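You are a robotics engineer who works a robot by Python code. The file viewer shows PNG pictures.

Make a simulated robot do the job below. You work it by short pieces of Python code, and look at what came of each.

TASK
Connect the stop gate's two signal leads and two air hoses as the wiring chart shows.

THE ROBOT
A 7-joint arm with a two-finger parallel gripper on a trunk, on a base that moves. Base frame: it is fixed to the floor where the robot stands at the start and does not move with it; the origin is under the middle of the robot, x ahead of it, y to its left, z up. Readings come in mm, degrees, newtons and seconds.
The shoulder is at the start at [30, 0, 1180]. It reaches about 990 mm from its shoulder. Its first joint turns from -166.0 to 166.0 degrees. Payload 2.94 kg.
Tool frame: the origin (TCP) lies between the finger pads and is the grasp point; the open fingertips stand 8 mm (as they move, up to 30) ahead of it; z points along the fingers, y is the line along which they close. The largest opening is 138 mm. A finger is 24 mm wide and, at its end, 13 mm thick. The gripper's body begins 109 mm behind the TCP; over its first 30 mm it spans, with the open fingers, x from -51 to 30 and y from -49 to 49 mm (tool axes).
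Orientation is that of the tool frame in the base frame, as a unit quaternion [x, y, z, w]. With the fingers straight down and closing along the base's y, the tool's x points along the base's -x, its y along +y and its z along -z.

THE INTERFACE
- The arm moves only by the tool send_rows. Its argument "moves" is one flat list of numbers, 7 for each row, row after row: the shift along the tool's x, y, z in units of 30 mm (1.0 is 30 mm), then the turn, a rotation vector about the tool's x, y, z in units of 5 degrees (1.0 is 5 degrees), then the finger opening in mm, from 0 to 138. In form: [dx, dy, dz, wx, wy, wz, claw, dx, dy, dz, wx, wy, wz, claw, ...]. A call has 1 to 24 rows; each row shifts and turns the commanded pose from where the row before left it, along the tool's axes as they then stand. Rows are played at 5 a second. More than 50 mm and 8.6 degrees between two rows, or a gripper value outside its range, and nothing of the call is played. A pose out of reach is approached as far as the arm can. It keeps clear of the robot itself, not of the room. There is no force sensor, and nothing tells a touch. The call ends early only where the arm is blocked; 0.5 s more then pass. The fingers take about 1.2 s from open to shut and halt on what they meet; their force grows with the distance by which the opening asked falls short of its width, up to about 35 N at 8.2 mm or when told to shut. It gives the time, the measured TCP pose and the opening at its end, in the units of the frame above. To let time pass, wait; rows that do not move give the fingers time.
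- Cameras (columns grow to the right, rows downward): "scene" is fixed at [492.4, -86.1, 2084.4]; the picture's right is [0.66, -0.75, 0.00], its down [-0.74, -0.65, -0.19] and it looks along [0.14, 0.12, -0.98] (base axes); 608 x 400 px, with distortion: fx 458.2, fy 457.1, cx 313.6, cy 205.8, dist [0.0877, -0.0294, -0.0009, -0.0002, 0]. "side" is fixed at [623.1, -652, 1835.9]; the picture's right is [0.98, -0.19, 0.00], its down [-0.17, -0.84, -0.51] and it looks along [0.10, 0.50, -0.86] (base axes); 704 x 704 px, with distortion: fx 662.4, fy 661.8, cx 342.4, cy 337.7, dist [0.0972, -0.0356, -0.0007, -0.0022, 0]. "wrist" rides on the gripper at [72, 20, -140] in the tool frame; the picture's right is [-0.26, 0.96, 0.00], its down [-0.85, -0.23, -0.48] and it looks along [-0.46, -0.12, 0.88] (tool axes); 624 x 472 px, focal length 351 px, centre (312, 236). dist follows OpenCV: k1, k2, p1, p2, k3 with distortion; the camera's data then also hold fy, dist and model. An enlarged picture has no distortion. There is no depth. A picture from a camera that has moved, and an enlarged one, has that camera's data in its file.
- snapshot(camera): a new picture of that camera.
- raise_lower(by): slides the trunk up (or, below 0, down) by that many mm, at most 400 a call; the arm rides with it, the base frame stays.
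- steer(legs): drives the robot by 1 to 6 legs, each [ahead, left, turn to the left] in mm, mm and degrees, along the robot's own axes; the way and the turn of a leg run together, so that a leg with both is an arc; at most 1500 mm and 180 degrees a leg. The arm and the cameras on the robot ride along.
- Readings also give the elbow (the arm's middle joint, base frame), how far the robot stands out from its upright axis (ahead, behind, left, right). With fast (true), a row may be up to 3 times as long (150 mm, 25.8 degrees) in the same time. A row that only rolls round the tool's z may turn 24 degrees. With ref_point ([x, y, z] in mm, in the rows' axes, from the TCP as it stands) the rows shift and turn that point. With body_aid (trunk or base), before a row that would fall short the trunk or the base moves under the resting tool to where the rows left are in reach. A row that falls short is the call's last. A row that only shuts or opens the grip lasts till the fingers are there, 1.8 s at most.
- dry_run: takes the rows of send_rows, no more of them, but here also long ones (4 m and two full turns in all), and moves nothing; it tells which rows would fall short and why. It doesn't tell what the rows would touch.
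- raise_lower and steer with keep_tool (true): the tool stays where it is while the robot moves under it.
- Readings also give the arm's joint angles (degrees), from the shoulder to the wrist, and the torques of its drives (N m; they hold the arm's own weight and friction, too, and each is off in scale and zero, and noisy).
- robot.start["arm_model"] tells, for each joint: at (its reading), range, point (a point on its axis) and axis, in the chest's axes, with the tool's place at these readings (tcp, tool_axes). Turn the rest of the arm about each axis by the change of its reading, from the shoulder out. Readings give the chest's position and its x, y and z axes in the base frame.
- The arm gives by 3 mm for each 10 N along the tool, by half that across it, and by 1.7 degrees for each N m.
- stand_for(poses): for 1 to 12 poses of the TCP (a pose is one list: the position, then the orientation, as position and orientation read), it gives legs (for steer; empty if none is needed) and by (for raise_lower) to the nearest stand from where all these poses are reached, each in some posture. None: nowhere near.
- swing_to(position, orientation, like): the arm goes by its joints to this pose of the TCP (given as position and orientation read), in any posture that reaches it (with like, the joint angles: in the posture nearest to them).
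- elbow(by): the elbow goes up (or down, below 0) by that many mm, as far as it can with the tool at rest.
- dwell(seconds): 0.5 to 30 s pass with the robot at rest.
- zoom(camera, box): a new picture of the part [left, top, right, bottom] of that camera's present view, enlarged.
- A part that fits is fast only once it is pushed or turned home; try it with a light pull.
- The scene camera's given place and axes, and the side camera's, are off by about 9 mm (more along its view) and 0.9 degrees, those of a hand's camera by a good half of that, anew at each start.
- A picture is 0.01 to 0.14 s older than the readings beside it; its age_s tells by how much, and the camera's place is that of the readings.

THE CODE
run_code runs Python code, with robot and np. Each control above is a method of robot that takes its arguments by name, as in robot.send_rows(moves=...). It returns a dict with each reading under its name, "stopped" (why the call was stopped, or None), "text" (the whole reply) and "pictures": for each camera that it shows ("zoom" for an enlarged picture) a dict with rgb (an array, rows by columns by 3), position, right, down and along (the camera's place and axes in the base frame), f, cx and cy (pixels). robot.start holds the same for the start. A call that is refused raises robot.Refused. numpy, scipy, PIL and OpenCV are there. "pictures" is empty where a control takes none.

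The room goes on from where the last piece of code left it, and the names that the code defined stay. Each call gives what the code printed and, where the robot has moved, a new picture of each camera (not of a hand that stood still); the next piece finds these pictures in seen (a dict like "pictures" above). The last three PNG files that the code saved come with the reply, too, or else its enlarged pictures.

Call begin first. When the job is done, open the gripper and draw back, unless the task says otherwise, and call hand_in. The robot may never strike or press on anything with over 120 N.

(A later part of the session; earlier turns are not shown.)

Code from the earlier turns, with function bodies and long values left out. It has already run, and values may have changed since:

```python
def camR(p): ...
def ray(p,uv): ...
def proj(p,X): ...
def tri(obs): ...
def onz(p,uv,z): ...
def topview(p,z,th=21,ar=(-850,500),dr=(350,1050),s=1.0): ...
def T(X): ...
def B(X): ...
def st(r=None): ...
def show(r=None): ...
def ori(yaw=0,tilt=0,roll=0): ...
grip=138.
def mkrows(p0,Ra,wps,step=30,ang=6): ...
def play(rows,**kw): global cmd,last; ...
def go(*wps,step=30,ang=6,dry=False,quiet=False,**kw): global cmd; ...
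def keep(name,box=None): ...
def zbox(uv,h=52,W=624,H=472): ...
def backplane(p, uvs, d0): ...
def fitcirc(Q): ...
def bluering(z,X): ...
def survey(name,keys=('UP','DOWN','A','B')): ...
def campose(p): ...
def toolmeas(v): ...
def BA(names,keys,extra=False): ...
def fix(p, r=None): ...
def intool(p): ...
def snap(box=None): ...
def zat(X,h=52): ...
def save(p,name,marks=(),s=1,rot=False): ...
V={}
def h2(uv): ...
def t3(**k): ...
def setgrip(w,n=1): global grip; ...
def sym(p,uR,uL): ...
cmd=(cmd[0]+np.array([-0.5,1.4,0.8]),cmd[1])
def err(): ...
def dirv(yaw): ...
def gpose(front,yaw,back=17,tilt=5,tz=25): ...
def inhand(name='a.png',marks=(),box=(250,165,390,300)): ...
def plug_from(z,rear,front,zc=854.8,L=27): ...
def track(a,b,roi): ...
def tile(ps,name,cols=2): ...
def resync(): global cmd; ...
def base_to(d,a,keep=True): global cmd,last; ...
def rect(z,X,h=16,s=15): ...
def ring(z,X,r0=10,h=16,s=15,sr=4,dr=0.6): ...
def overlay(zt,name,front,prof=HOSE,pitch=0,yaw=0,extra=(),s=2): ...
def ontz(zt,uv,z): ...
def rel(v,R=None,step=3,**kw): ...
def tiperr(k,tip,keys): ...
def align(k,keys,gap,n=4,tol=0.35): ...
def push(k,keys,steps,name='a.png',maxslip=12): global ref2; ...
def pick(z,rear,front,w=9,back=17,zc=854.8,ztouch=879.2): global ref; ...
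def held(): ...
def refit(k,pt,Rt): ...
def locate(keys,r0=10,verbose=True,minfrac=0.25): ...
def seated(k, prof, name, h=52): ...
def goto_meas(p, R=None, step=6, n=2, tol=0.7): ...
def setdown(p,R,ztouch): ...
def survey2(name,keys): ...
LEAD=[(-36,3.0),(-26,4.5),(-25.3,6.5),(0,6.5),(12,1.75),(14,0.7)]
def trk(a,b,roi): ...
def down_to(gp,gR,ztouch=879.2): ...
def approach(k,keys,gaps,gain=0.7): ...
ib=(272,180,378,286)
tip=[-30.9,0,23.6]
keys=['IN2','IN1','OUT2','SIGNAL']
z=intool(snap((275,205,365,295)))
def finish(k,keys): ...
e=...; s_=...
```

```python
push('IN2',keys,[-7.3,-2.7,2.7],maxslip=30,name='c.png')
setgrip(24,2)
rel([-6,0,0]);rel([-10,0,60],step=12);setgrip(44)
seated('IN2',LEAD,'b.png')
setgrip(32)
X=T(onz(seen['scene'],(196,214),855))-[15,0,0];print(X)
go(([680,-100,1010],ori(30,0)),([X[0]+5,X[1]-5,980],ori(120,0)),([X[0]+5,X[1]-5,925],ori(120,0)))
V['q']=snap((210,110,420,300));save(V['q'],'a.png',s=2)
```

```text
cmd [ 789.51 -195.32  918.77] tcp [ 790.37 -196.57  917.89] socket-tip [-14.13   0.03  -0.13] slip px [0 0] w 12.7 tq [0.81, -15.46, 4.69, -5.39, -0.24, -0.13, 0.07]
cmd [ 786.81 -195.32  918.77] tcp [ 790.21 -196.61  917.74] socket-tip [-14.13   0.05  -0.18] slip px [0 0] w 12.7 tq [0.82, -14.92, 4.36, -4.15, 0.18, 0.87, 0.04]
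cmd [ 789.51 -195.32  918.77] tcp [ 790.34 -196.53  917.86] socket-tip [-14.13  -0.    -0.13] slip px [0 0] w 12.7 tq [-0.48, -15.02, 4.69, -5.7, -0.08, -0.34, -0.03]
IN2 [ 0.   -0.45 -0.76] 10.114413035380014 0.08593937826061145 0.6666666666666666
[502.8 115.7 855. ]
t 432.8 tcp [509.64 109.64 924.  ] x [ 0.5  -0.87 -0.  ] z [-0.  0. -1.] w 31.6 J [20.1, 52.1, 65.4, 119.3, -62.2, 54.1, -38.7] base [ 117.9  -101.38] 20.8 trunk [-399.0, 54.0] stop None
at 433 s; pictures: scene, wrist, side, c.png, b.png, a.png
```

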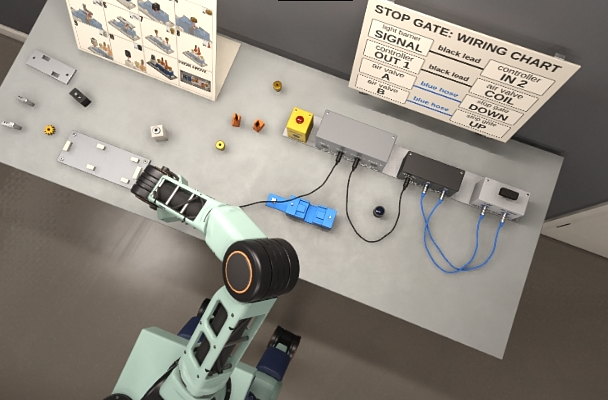

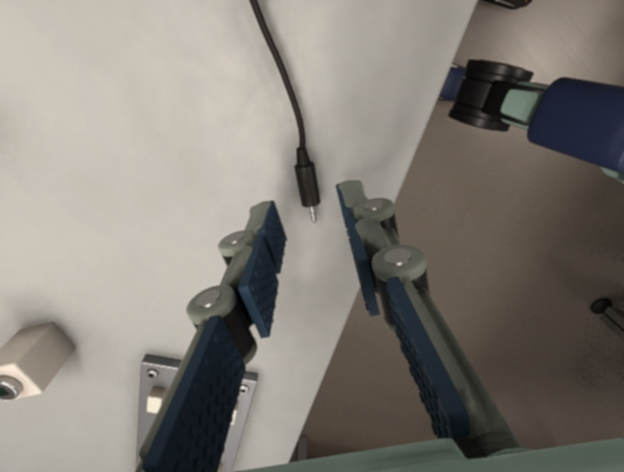

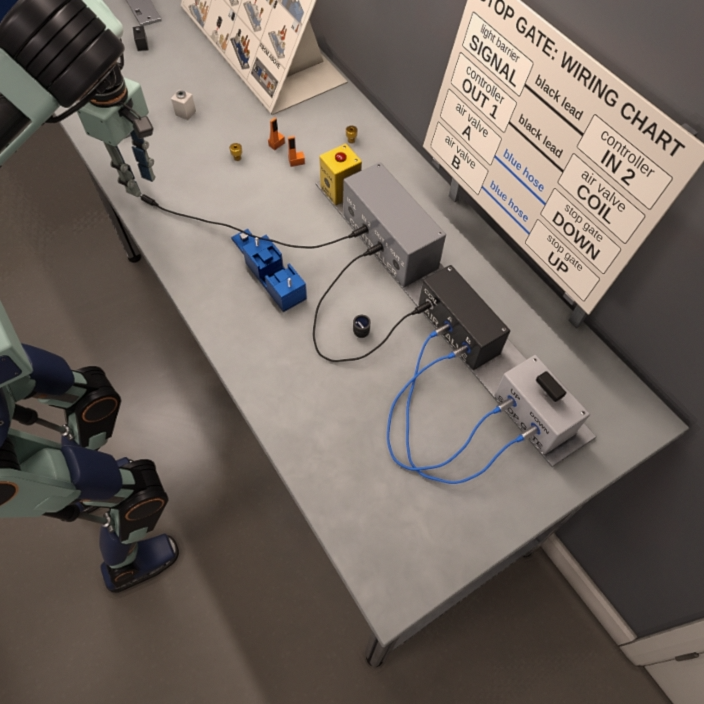

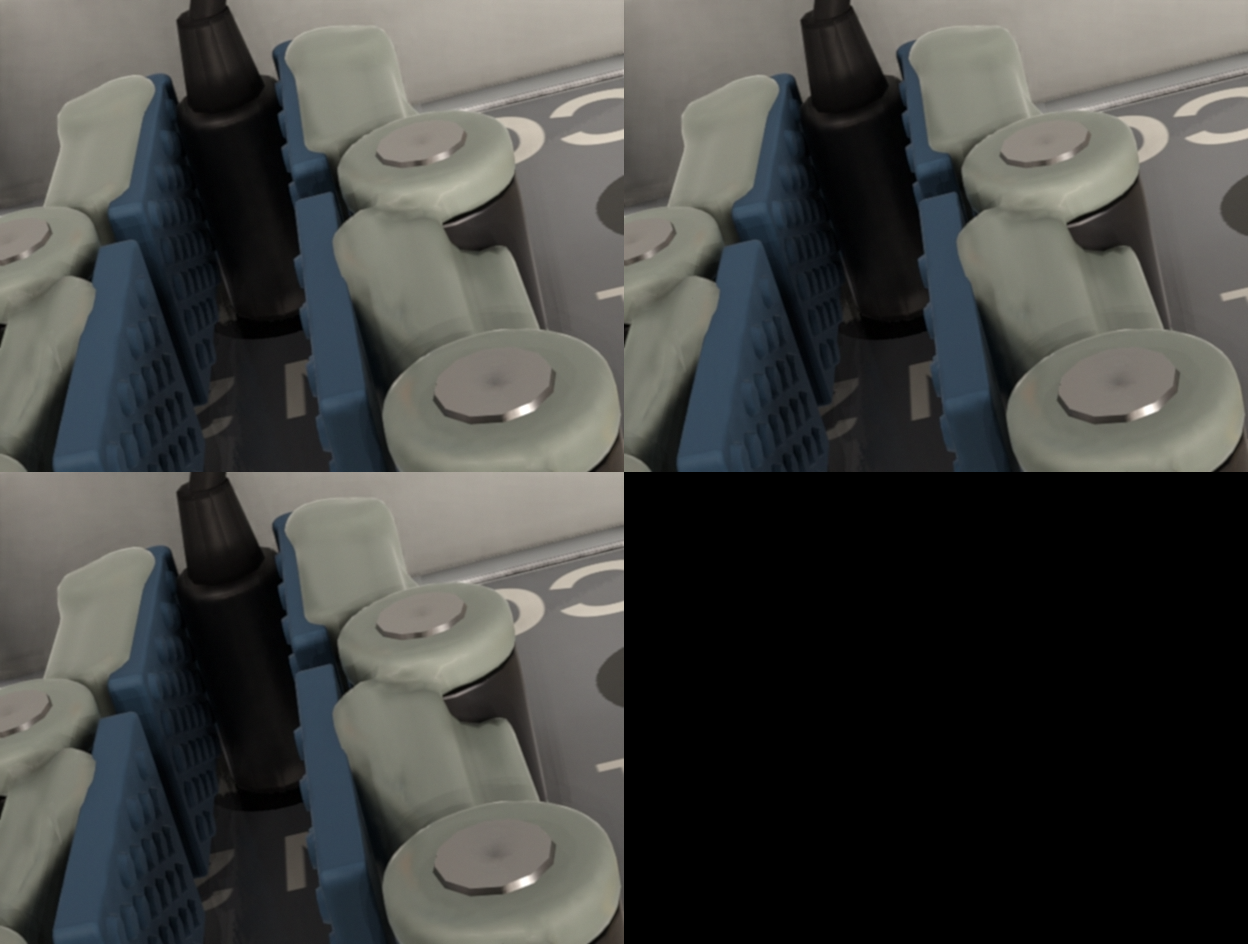

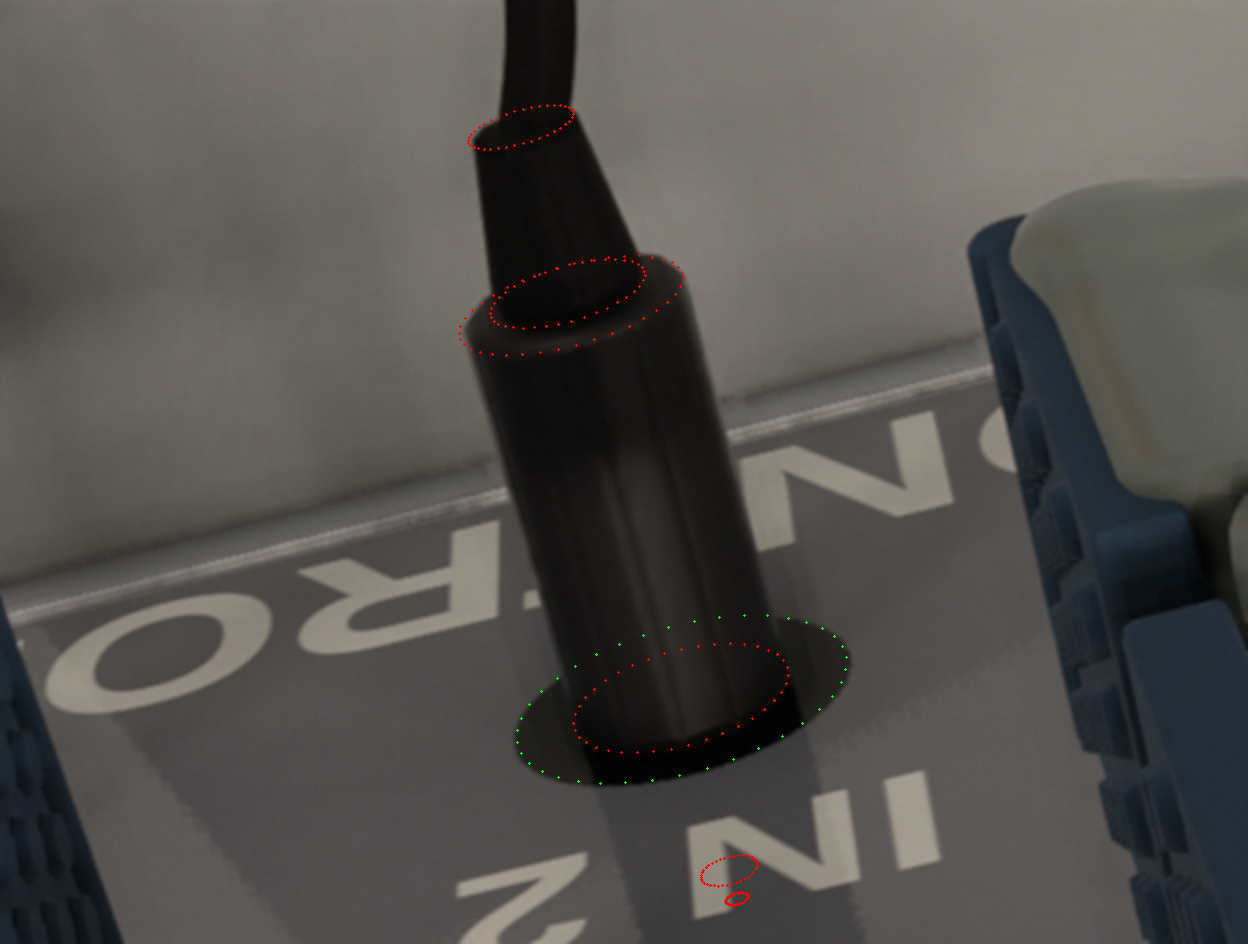

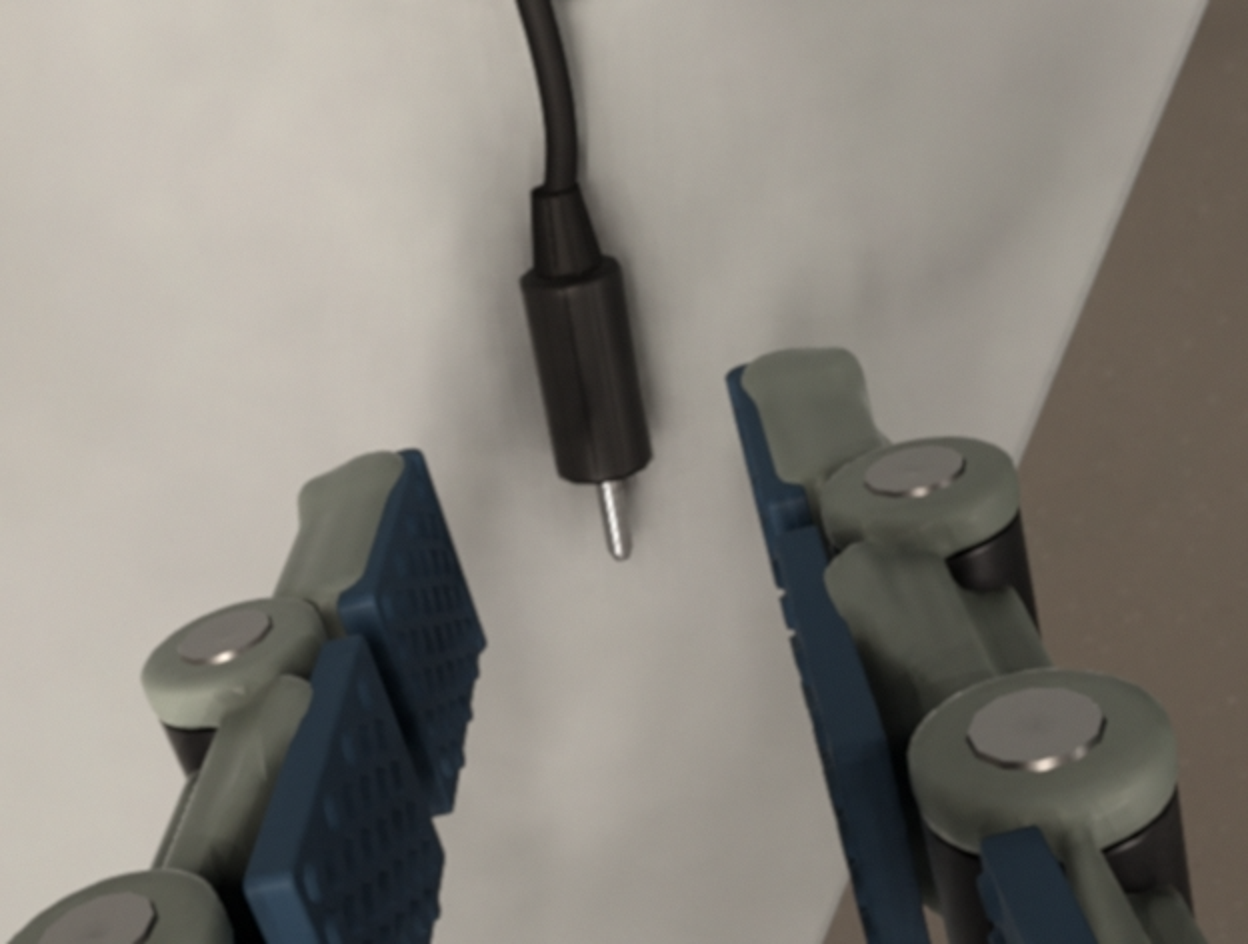

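```python
fr,yw=plug_from(V['q'],(571,274),(604,462),855.3)
gp,gR=gpose(fr,yw,tilt=0);go((gp+[0,0,22],gR),quiet=True)
z=V['q'].copy();z['tool']=snap()['tool']
pick(z,(571,274),(604,462),zc=855.3)
V['h']=intool(snap((262,175,367,285)));overlay(V['h'],'b.png',[-17.0,0,23.7],prof=LEAD)
```

```text
rear [516.89  97.2  855.3 ] front [506.61 120.04 855.3 ] len 25.0 yaw 114.2
rear [516.89  97.2  855.3 ] front [506.61 120.04 855.3 ] len 25.0 yaw 114.2
z 883.7 cmd 883.8 -8.94
z 879.2 cmd 879.3 -8.39
12.7
tool [514.   105.25 877.72]
w 12.7 slip [0 0]
at 439 s; pictures: scene, wrist, side, a.png, b.png
```

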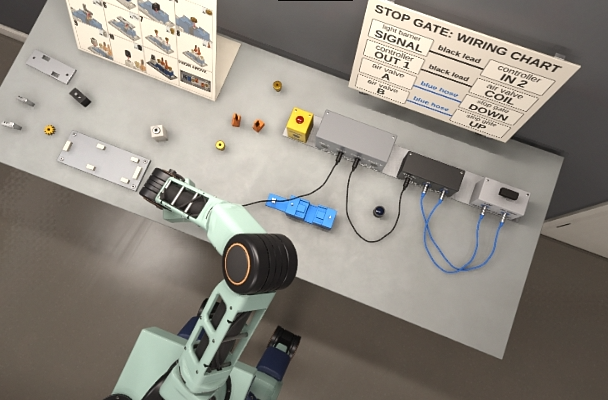

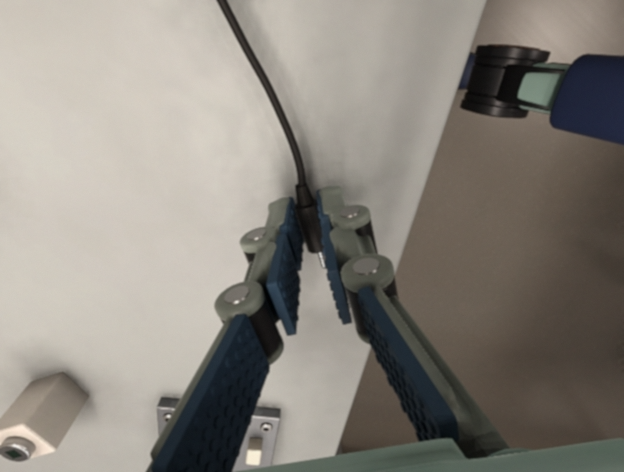

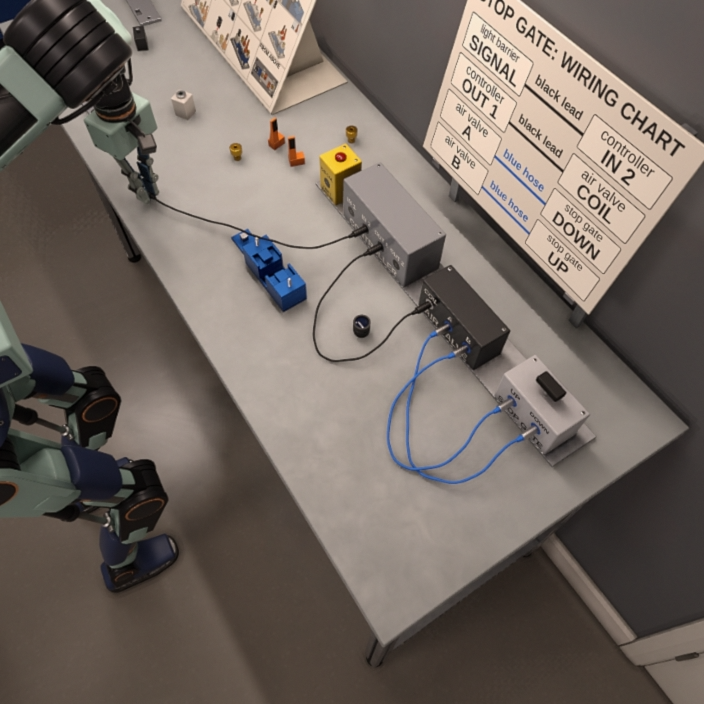

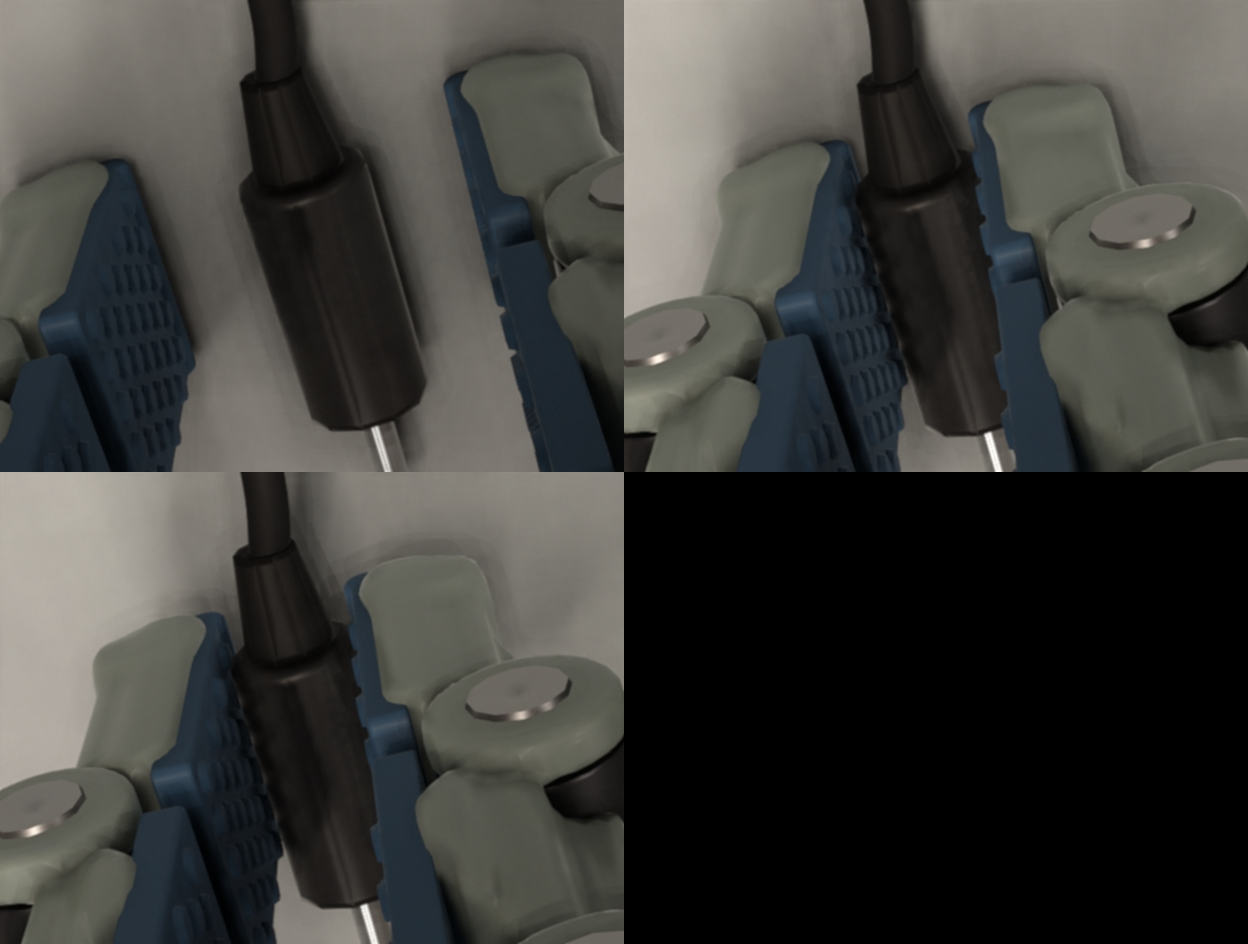

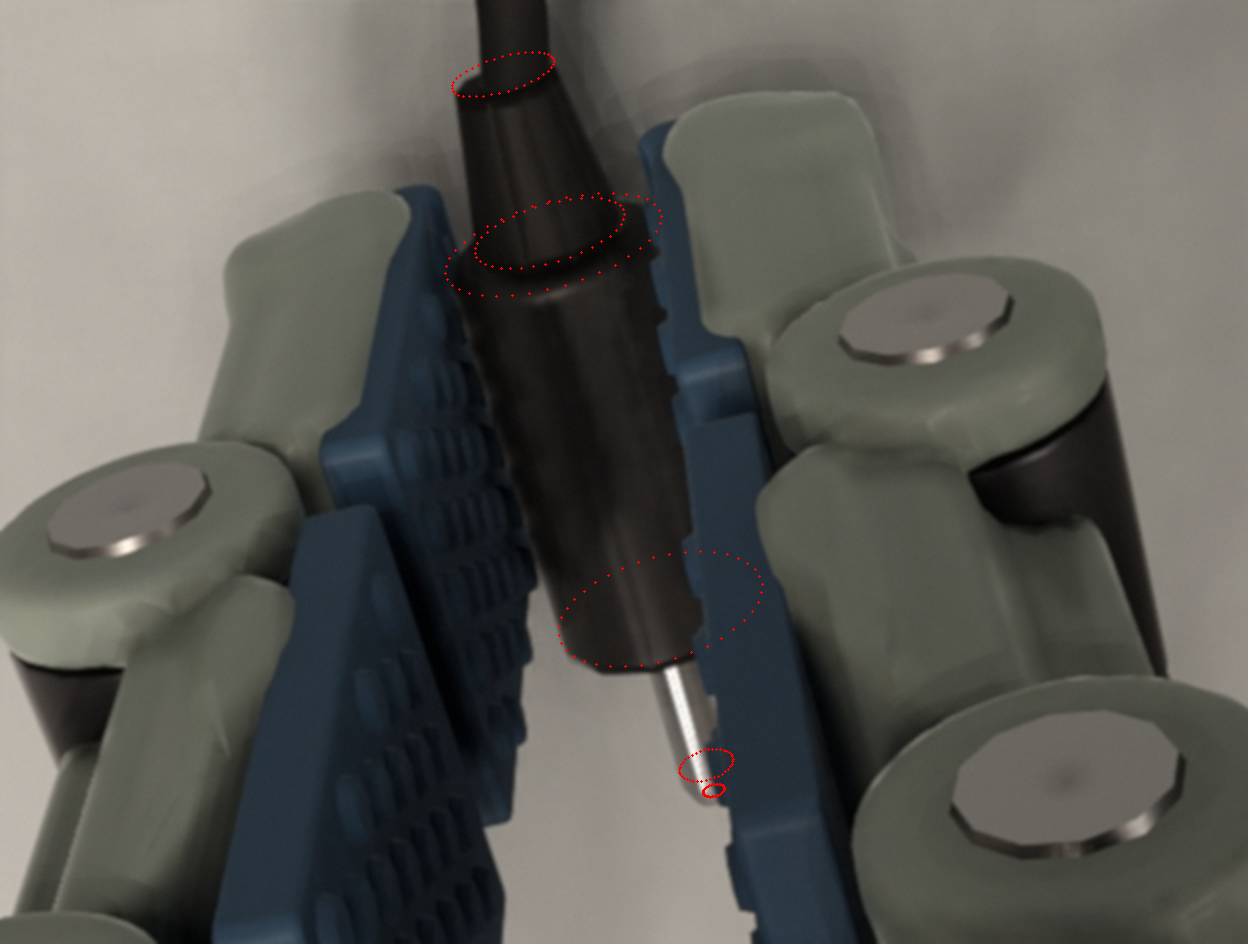

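```python
import inspect
print(tip)
print(err())
p=robot.snapshot(camera='scene'); p2=robot.snapshot(camera='side')
save(p['pictures']['scene'],'a.png',[],2)
save(p2['pictures']['side'],'b.png',[],1)
```

```text
[-30.9, 0, 23.6]
meas-cmd [ 1.37 -0.77  0.31] [ 0.02 -0.03 -0.03]
[ 1.37 -0.77  0.31]
at 439 s; pictures: a.png, b.png
```

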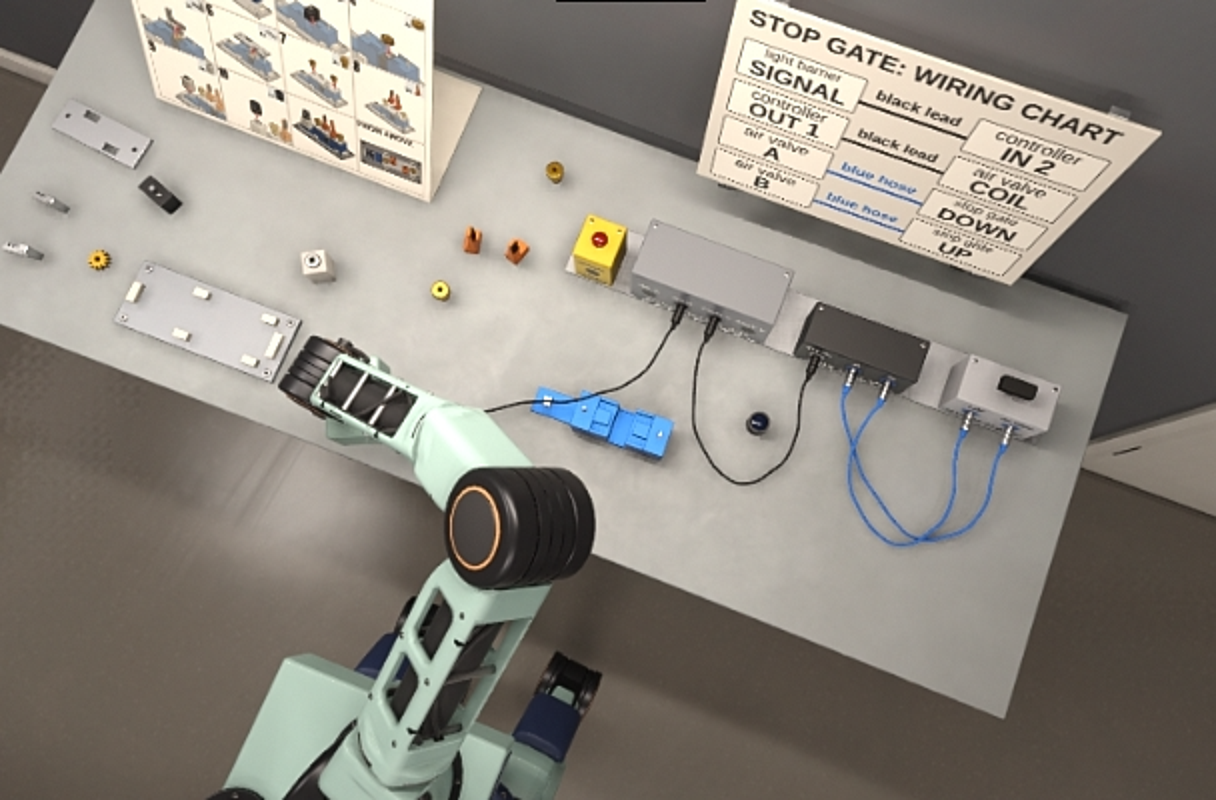

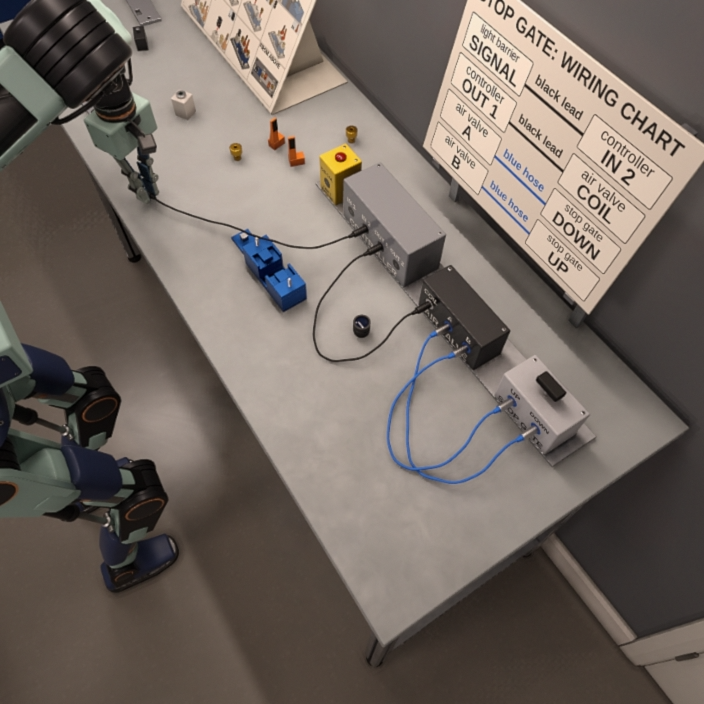

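```python
tip=[-31.6,-0.1,23.6]
print(cmd[0],grip)
go((np.array([520,100,925]),ori(110)),(np.array([545,85,950]),ori(100)),(np.array([610,20,985]),ori(65)),step=12,ang=5)
held()
```

```text
[512.42 105.54 897.3 ] 9.0
t 442.5 tcp [611.19  17.85 984.7 ] x [-0.42 -0.91  0.  ] z [ 0. -0. -1.] w 12.7 J [28.9, 45.2, 60.4, 105.7, -46.8, 58.2, -13.6] base [ 117.9  -101.38] 20.8 trunk [-399.0, 54.0] stop None
w 12.7 boot shift px [0 1]
at 442 s; pictures: scene, wrist, side, 1455_zoom.png
```

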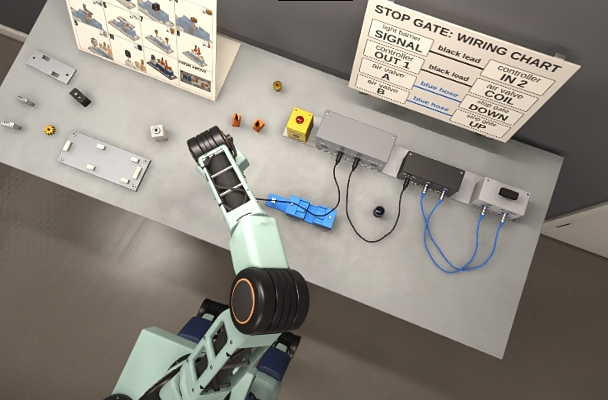

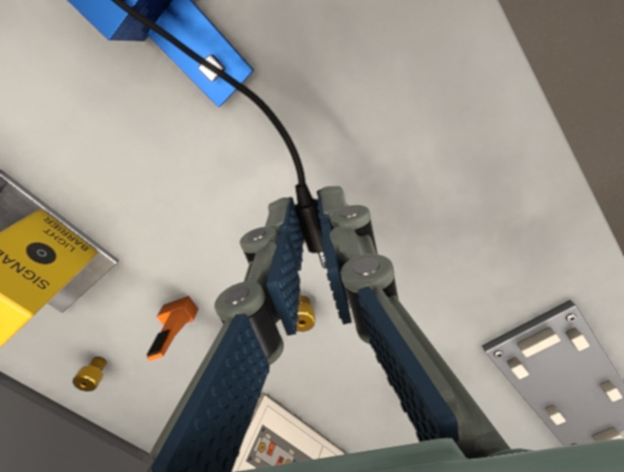

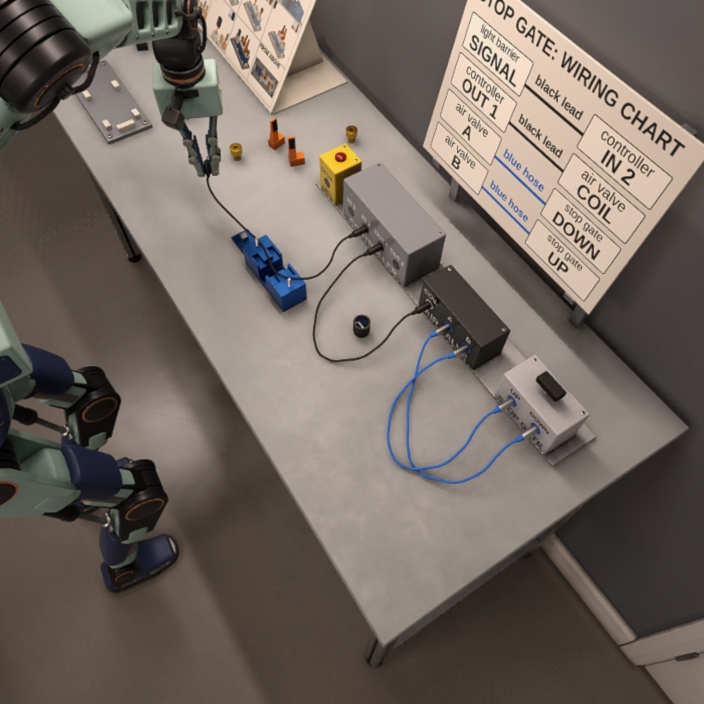

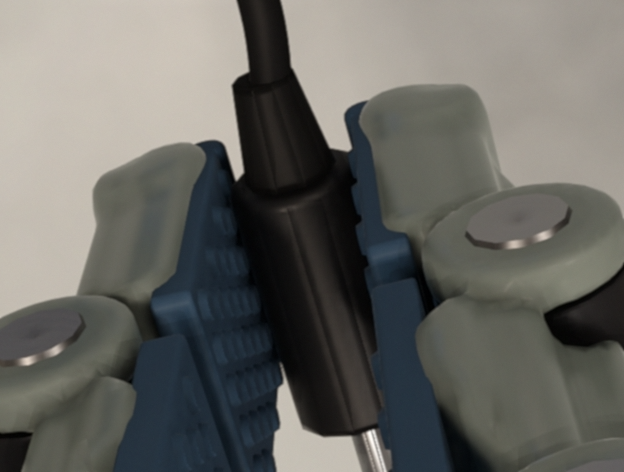

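```python
go((np.array([680,-35,990]),ori(28)),step=12,ang=5)
held()
z=robot.zoom(camera='side',box=[200,170,380,350]);save(z['pictures']['zoom'],'a.png',[],1)
z=robot.zoom(camera='scene',box=[245,140,395,240]);save(z['pictures']['zoom'],'b.png',[],1)
```

```text
t 444.5 tcp [680.26 -35.22 988.1 ] x [-0.88 -0.47  0.  ] z [ 0. -0. -1.] w 12.7 J [26.6, 47.1, 51.0, 92.3, -40.8, 60.8, 8.1] base [ 117.9  -101.38] 20.8 trunk [-399.0, 54.0] stop None
w 12.7 boot shift px [0 1]
at 444 s; pictures: scene, wrist, side, a.png, b.png
```

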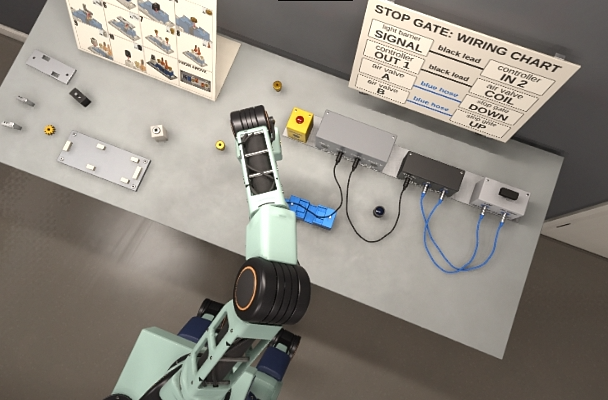

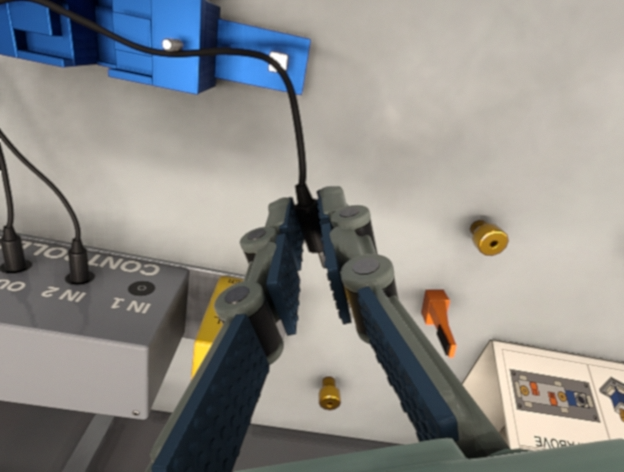

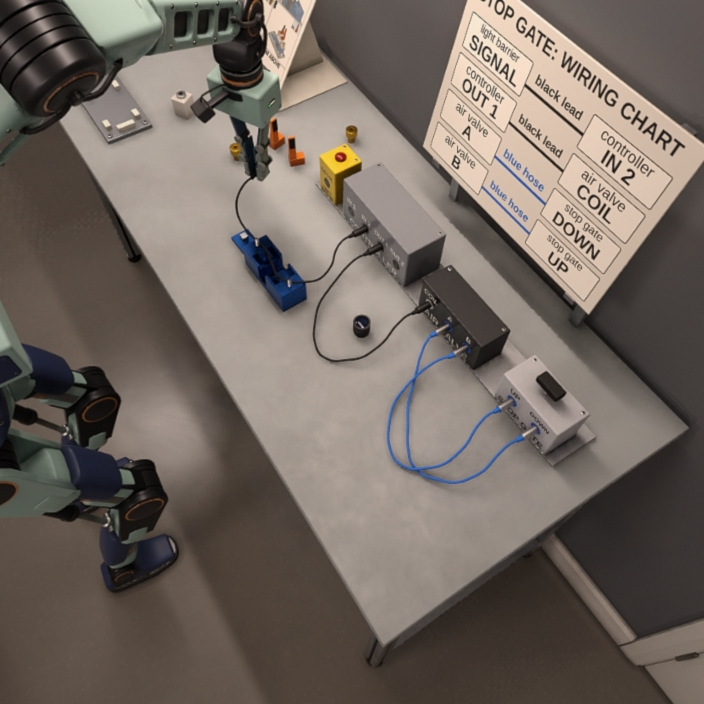

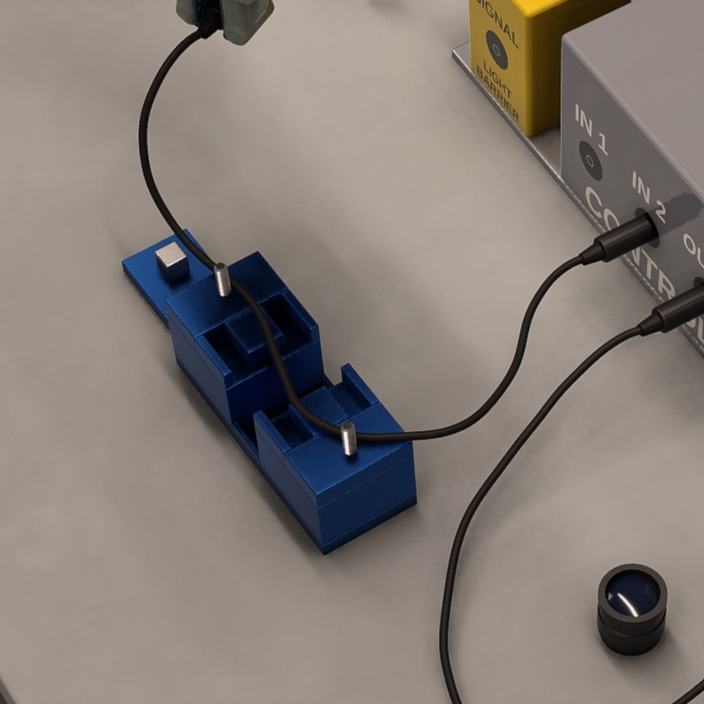

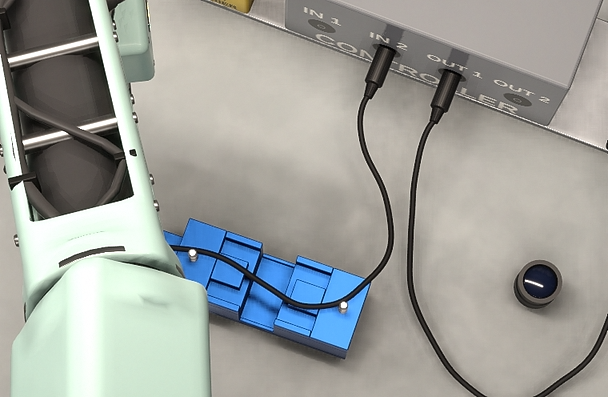

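```python
go((np.array([730,-62,960]),ori(3)),(np.array([748,-65.3,935]),ori(0)),(np.array([748,-65.3,918.3]),ori(0)),step=10,ang=5)
held()
keys=['SIGNAL','IN1','OUT2']
e,s_=tiperr('SIGNAL',tip,keys)
z=snap(ib);save(z,'a.png',[],1)
```

```text
t 447.5 tcp [749.23 -65.66 916.9 ] x [-1.    0.   -0.01] z [ 0.01  0.   -1.  ] w 12.7 J [19.7, 58.4, 40.4, 76.9, -40.2, 58.8, 27.6] base [ 117.9  -101.38] 20.8 trunk [-399.0, 54.0] stop None
w 12.7 boot shift px [-1  0]
   SIGNAL [ 0.   -0.41  0.3 ] 9.933 0.029 0.48
   IN1 [ 0.   -0.11  0.37] 10.013 0.038 0.97
tcp [748.76 -65.38 916.83] cmd [748.  -65.3 918.3] socket-tip [26.33  0.13  0.49]
at 447 s; pictures: scene, wrist, side, a.png
```

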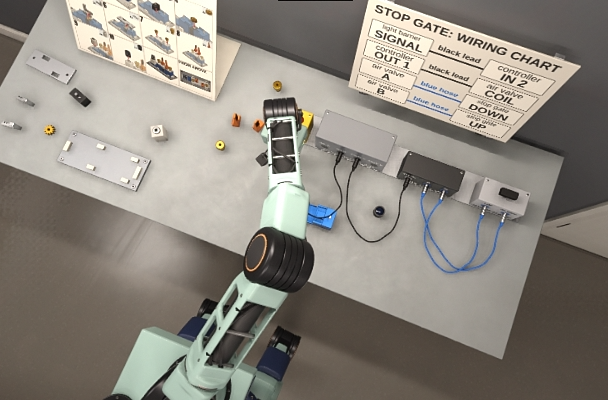

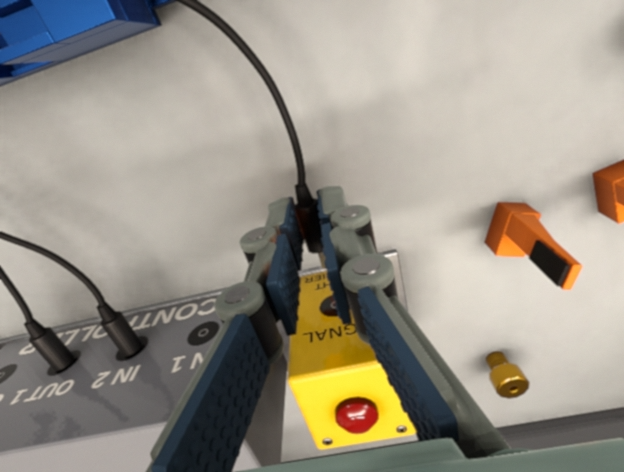

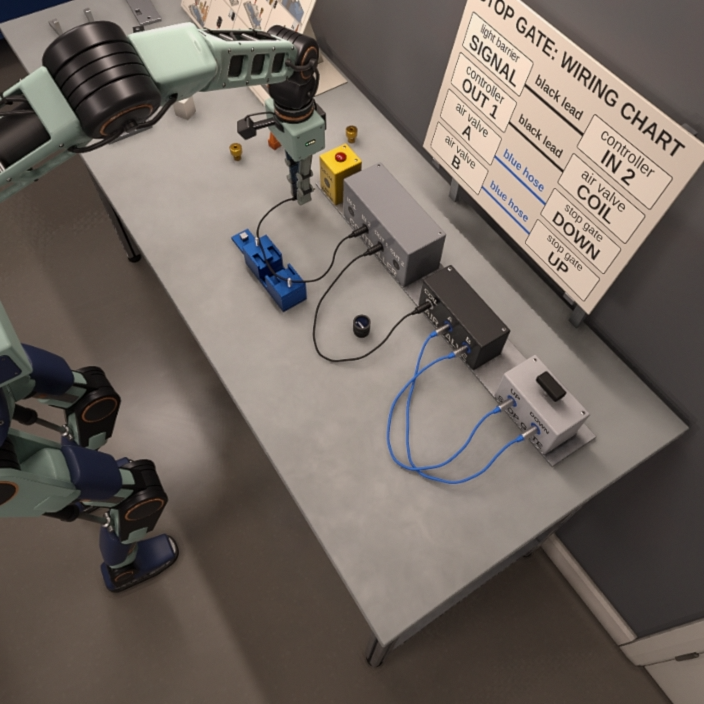

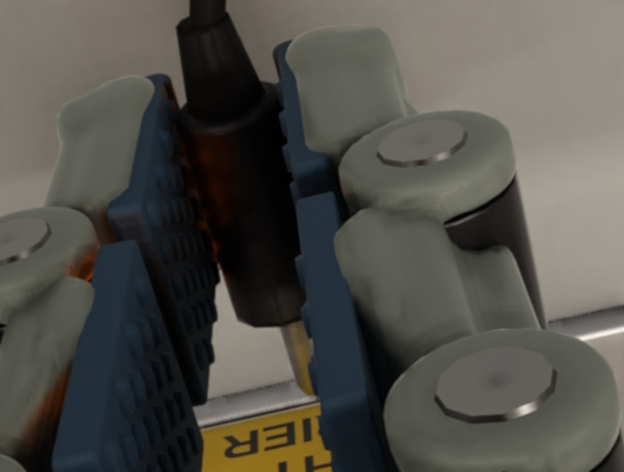

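```python
e,s_=approach('SIGNAL',keys,[11,8,5,3,1.5],gain=0.6)
z=snap(ib);save(z,'a.png',[],1)
z=robot.zoom(camera='side',box=[270,150,370,250]);save(z['pictures']['zoom'],'b.png',[],1)
```

```text
SIGNAL [ 0.   -0.41  0.3 ] 9.929 0.028 0.46
   IN1 [ 0.   -0.12  0.37] 10.012 0.038 0.98
tcp [748.76 -65.38 916.83] cmd [748.  -65.3 918.3] socket-tip [26.33  0.13  0.49]
cmd [763.33 -65.17 918.79] socket-tip [10.73  1.19 -0.37] rot [ 0.04 -0.37 -0.05]
cmd [766.06 -64.46 918.57] socket-tip [ 7.64  0.3  -0.18] rot [-0.03 -0.33 -0.07]
cmd [768.71 -64.28 918.47] socket-tip [ 5.69 -0.47 -0.05] rot [ 0.   -0.34 -0.04]
cmd [771.4  -64.55 918.43] socket-tip [ 2.52  0.34 -0.56] rot [ 0.05 -0.36 -0.  ]
cmd [772.41 -64.35 918.1 ] socket-tip [ 1.35 -0.14 -0.57] rot [-0.02 -0.35 -0.04]
at 452 s; pictures: scene, wrist, side, a.png, b.png
```

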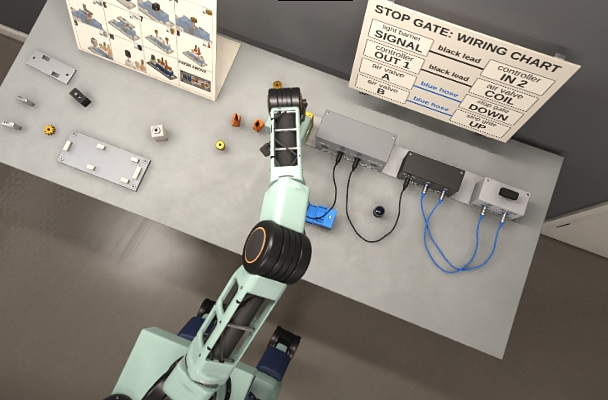

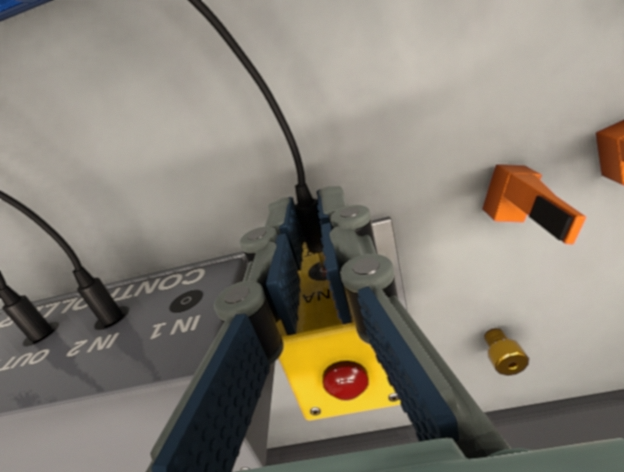

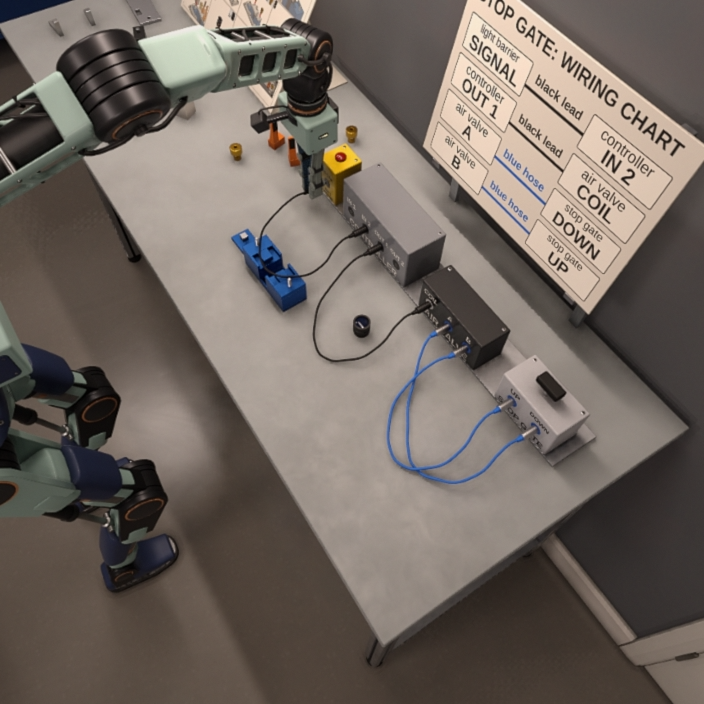

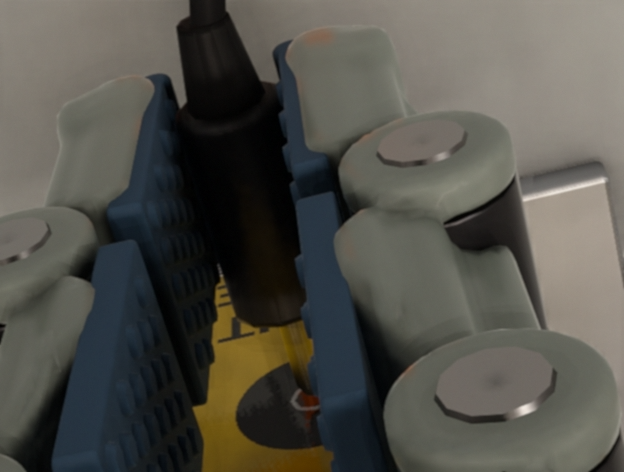

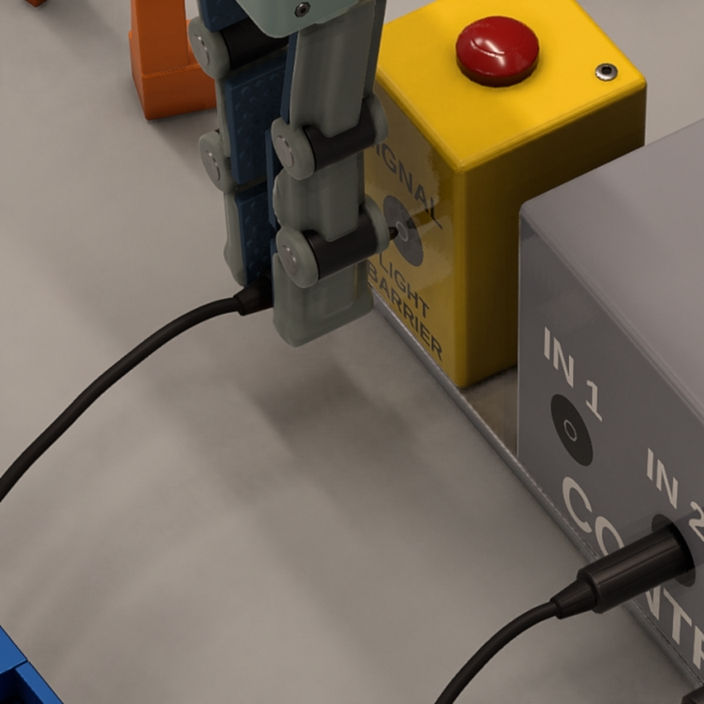

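```python
rel([0.3,0,-0.35],step=2)
e,_=tiperr('SIGNAL',tip,keys)
if np.hypot(e[1],e[2])<0.8: finish('SIGNAL',keys)
```

```text
SIGNAL [ 0.   -1.01 -0.8 ] 10.016 0.026 0.45
   IN1 [ 0.   -1.35 -0.71] 10.111 0.035 0.94
tcp [773.59 -65.06 917.77] cmd [772.71 -64.35 917.75] socket-tip [ 1.52 -0.16 -0.41]
cmd [774.21 -64.35 917.75] tcp [776.29 -65.61 917.64] socket-tip [-1.18  0.34 -0.29] slip px [0 0] w 12.7 tq [-0.33, -14.26, 4.77, -5.28, 0.1, 0.03, -0.03]
cmd [775.71 -64.35 917.75] tcp [777.15 -65.96 916.38] socket-tip [-2.05  0.69  0.97] slip px [0 0] w 12.7 tq [0.05, -14.59, 4.76, -5.42, -0.09, -0.01, -0.03]
cmd [777.71 -64.35 917.75] tcp [778.69 -65.4  916.86] socket-tip [-3.53  0.1   0.56] slip px [0 0] w 12.7 tq [0.8, -15.27, 4.3, -6.25, -0.71, -0.44, 0.06]
cmd [779.71 -64.35 917.75] tcp [779.74 -65.53 916.83] socket-tip [-4.51  0.2   0.68] slip px [0 0] w 12.7 tq [1.11, -14.87, 4.27, -6.43, -0.95, -0.48, 0.04]
   SIGNAL [ 0.   -0.27 -0.45] 10.05 0.03 0.44
   IN1 [ 0.   -0.13 -0.4 ] 10.045 0.04 0.98
tcp [779.72 -65.51 916.86] cmd [779.71 -64.35 917.75] socket-tip [-4.49  0.18  0.66]
12.7
cmd [781.71 -64.35 917.75] tcp [780.34 -65.5  917.02] socket-tip [-4.96  0.14  0.69] slip px [0 0] w 12.7 tq [0.47, -15.09, 4.73, -6.78, -0.81, -0.96, 0.03]
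cmd [783.71 -64.35 917.75] tcp [782.86 -65.16 917.5 ] socket-tip [-7.5  -0.21  0.19] slip px [0 0] w 12.7 tq [0.04, -14.92, 4.33, -6.65, -0.86, -0.99, 0.0]
cmd [785.71 -64.35 917.75] tcp [783.7  -65.1  917.36] socket-tip [-8.3  -0.19  0.39] slip px [0 0] w 12.7 tq [-0.2, -14.89, 4.37, -7.2, -0.93, -1.47, 0.0]
cmd [787.71 -64.35 917.75] tcp [784.45 -65.03 917.66] socket-tip [-8.97 -0.32  0.19] slip px [0 0] w 12.7 tq [0.45, -15.41, 4.19, -7.91, -1.46, -2.06, 0.04]
cmd [789.71 -64.35 917.75] tcp [785.25 -65.05 917.64] socket-tip [-9.71 -0.26  0.28] slip px [0 0] w 12.7 tq [-0.15, -15.54, 4.52, -8.85, -1.56, -2.75, -0.04]
cmd [791.71 -64.35 917.75] tcp [789.27 -65.06 917.39] socket-tip [-13.79  -0.24   0.46] slip px [0 0] w 12.7 tq [-0.36, -15.66, 4.95, -7.22, -1.09, -2.29, 0.03]
cmd [793.71 -64.35 917.75] tcp [789.53 -65.13 917.37] socket-tip [-13.99  -0.2    0.55] slip px [0 0] w 12.7 tq [-0.43, -15.83, 4.73, -8.89, -1.5, -3.03, -0.04]
cmd [795.21 -64.35 917.75] tcp [789.52 -65.09 917.59] socket-tip [-13.92  -0.26   0.42] slip px [0 0] w 12.7 tq [1.47, -16.96, 5.29, -10.38, -2.13, -3.41, -0.04]
at 460 s; pictures: scene, wrist, side, b.png, a.png
```

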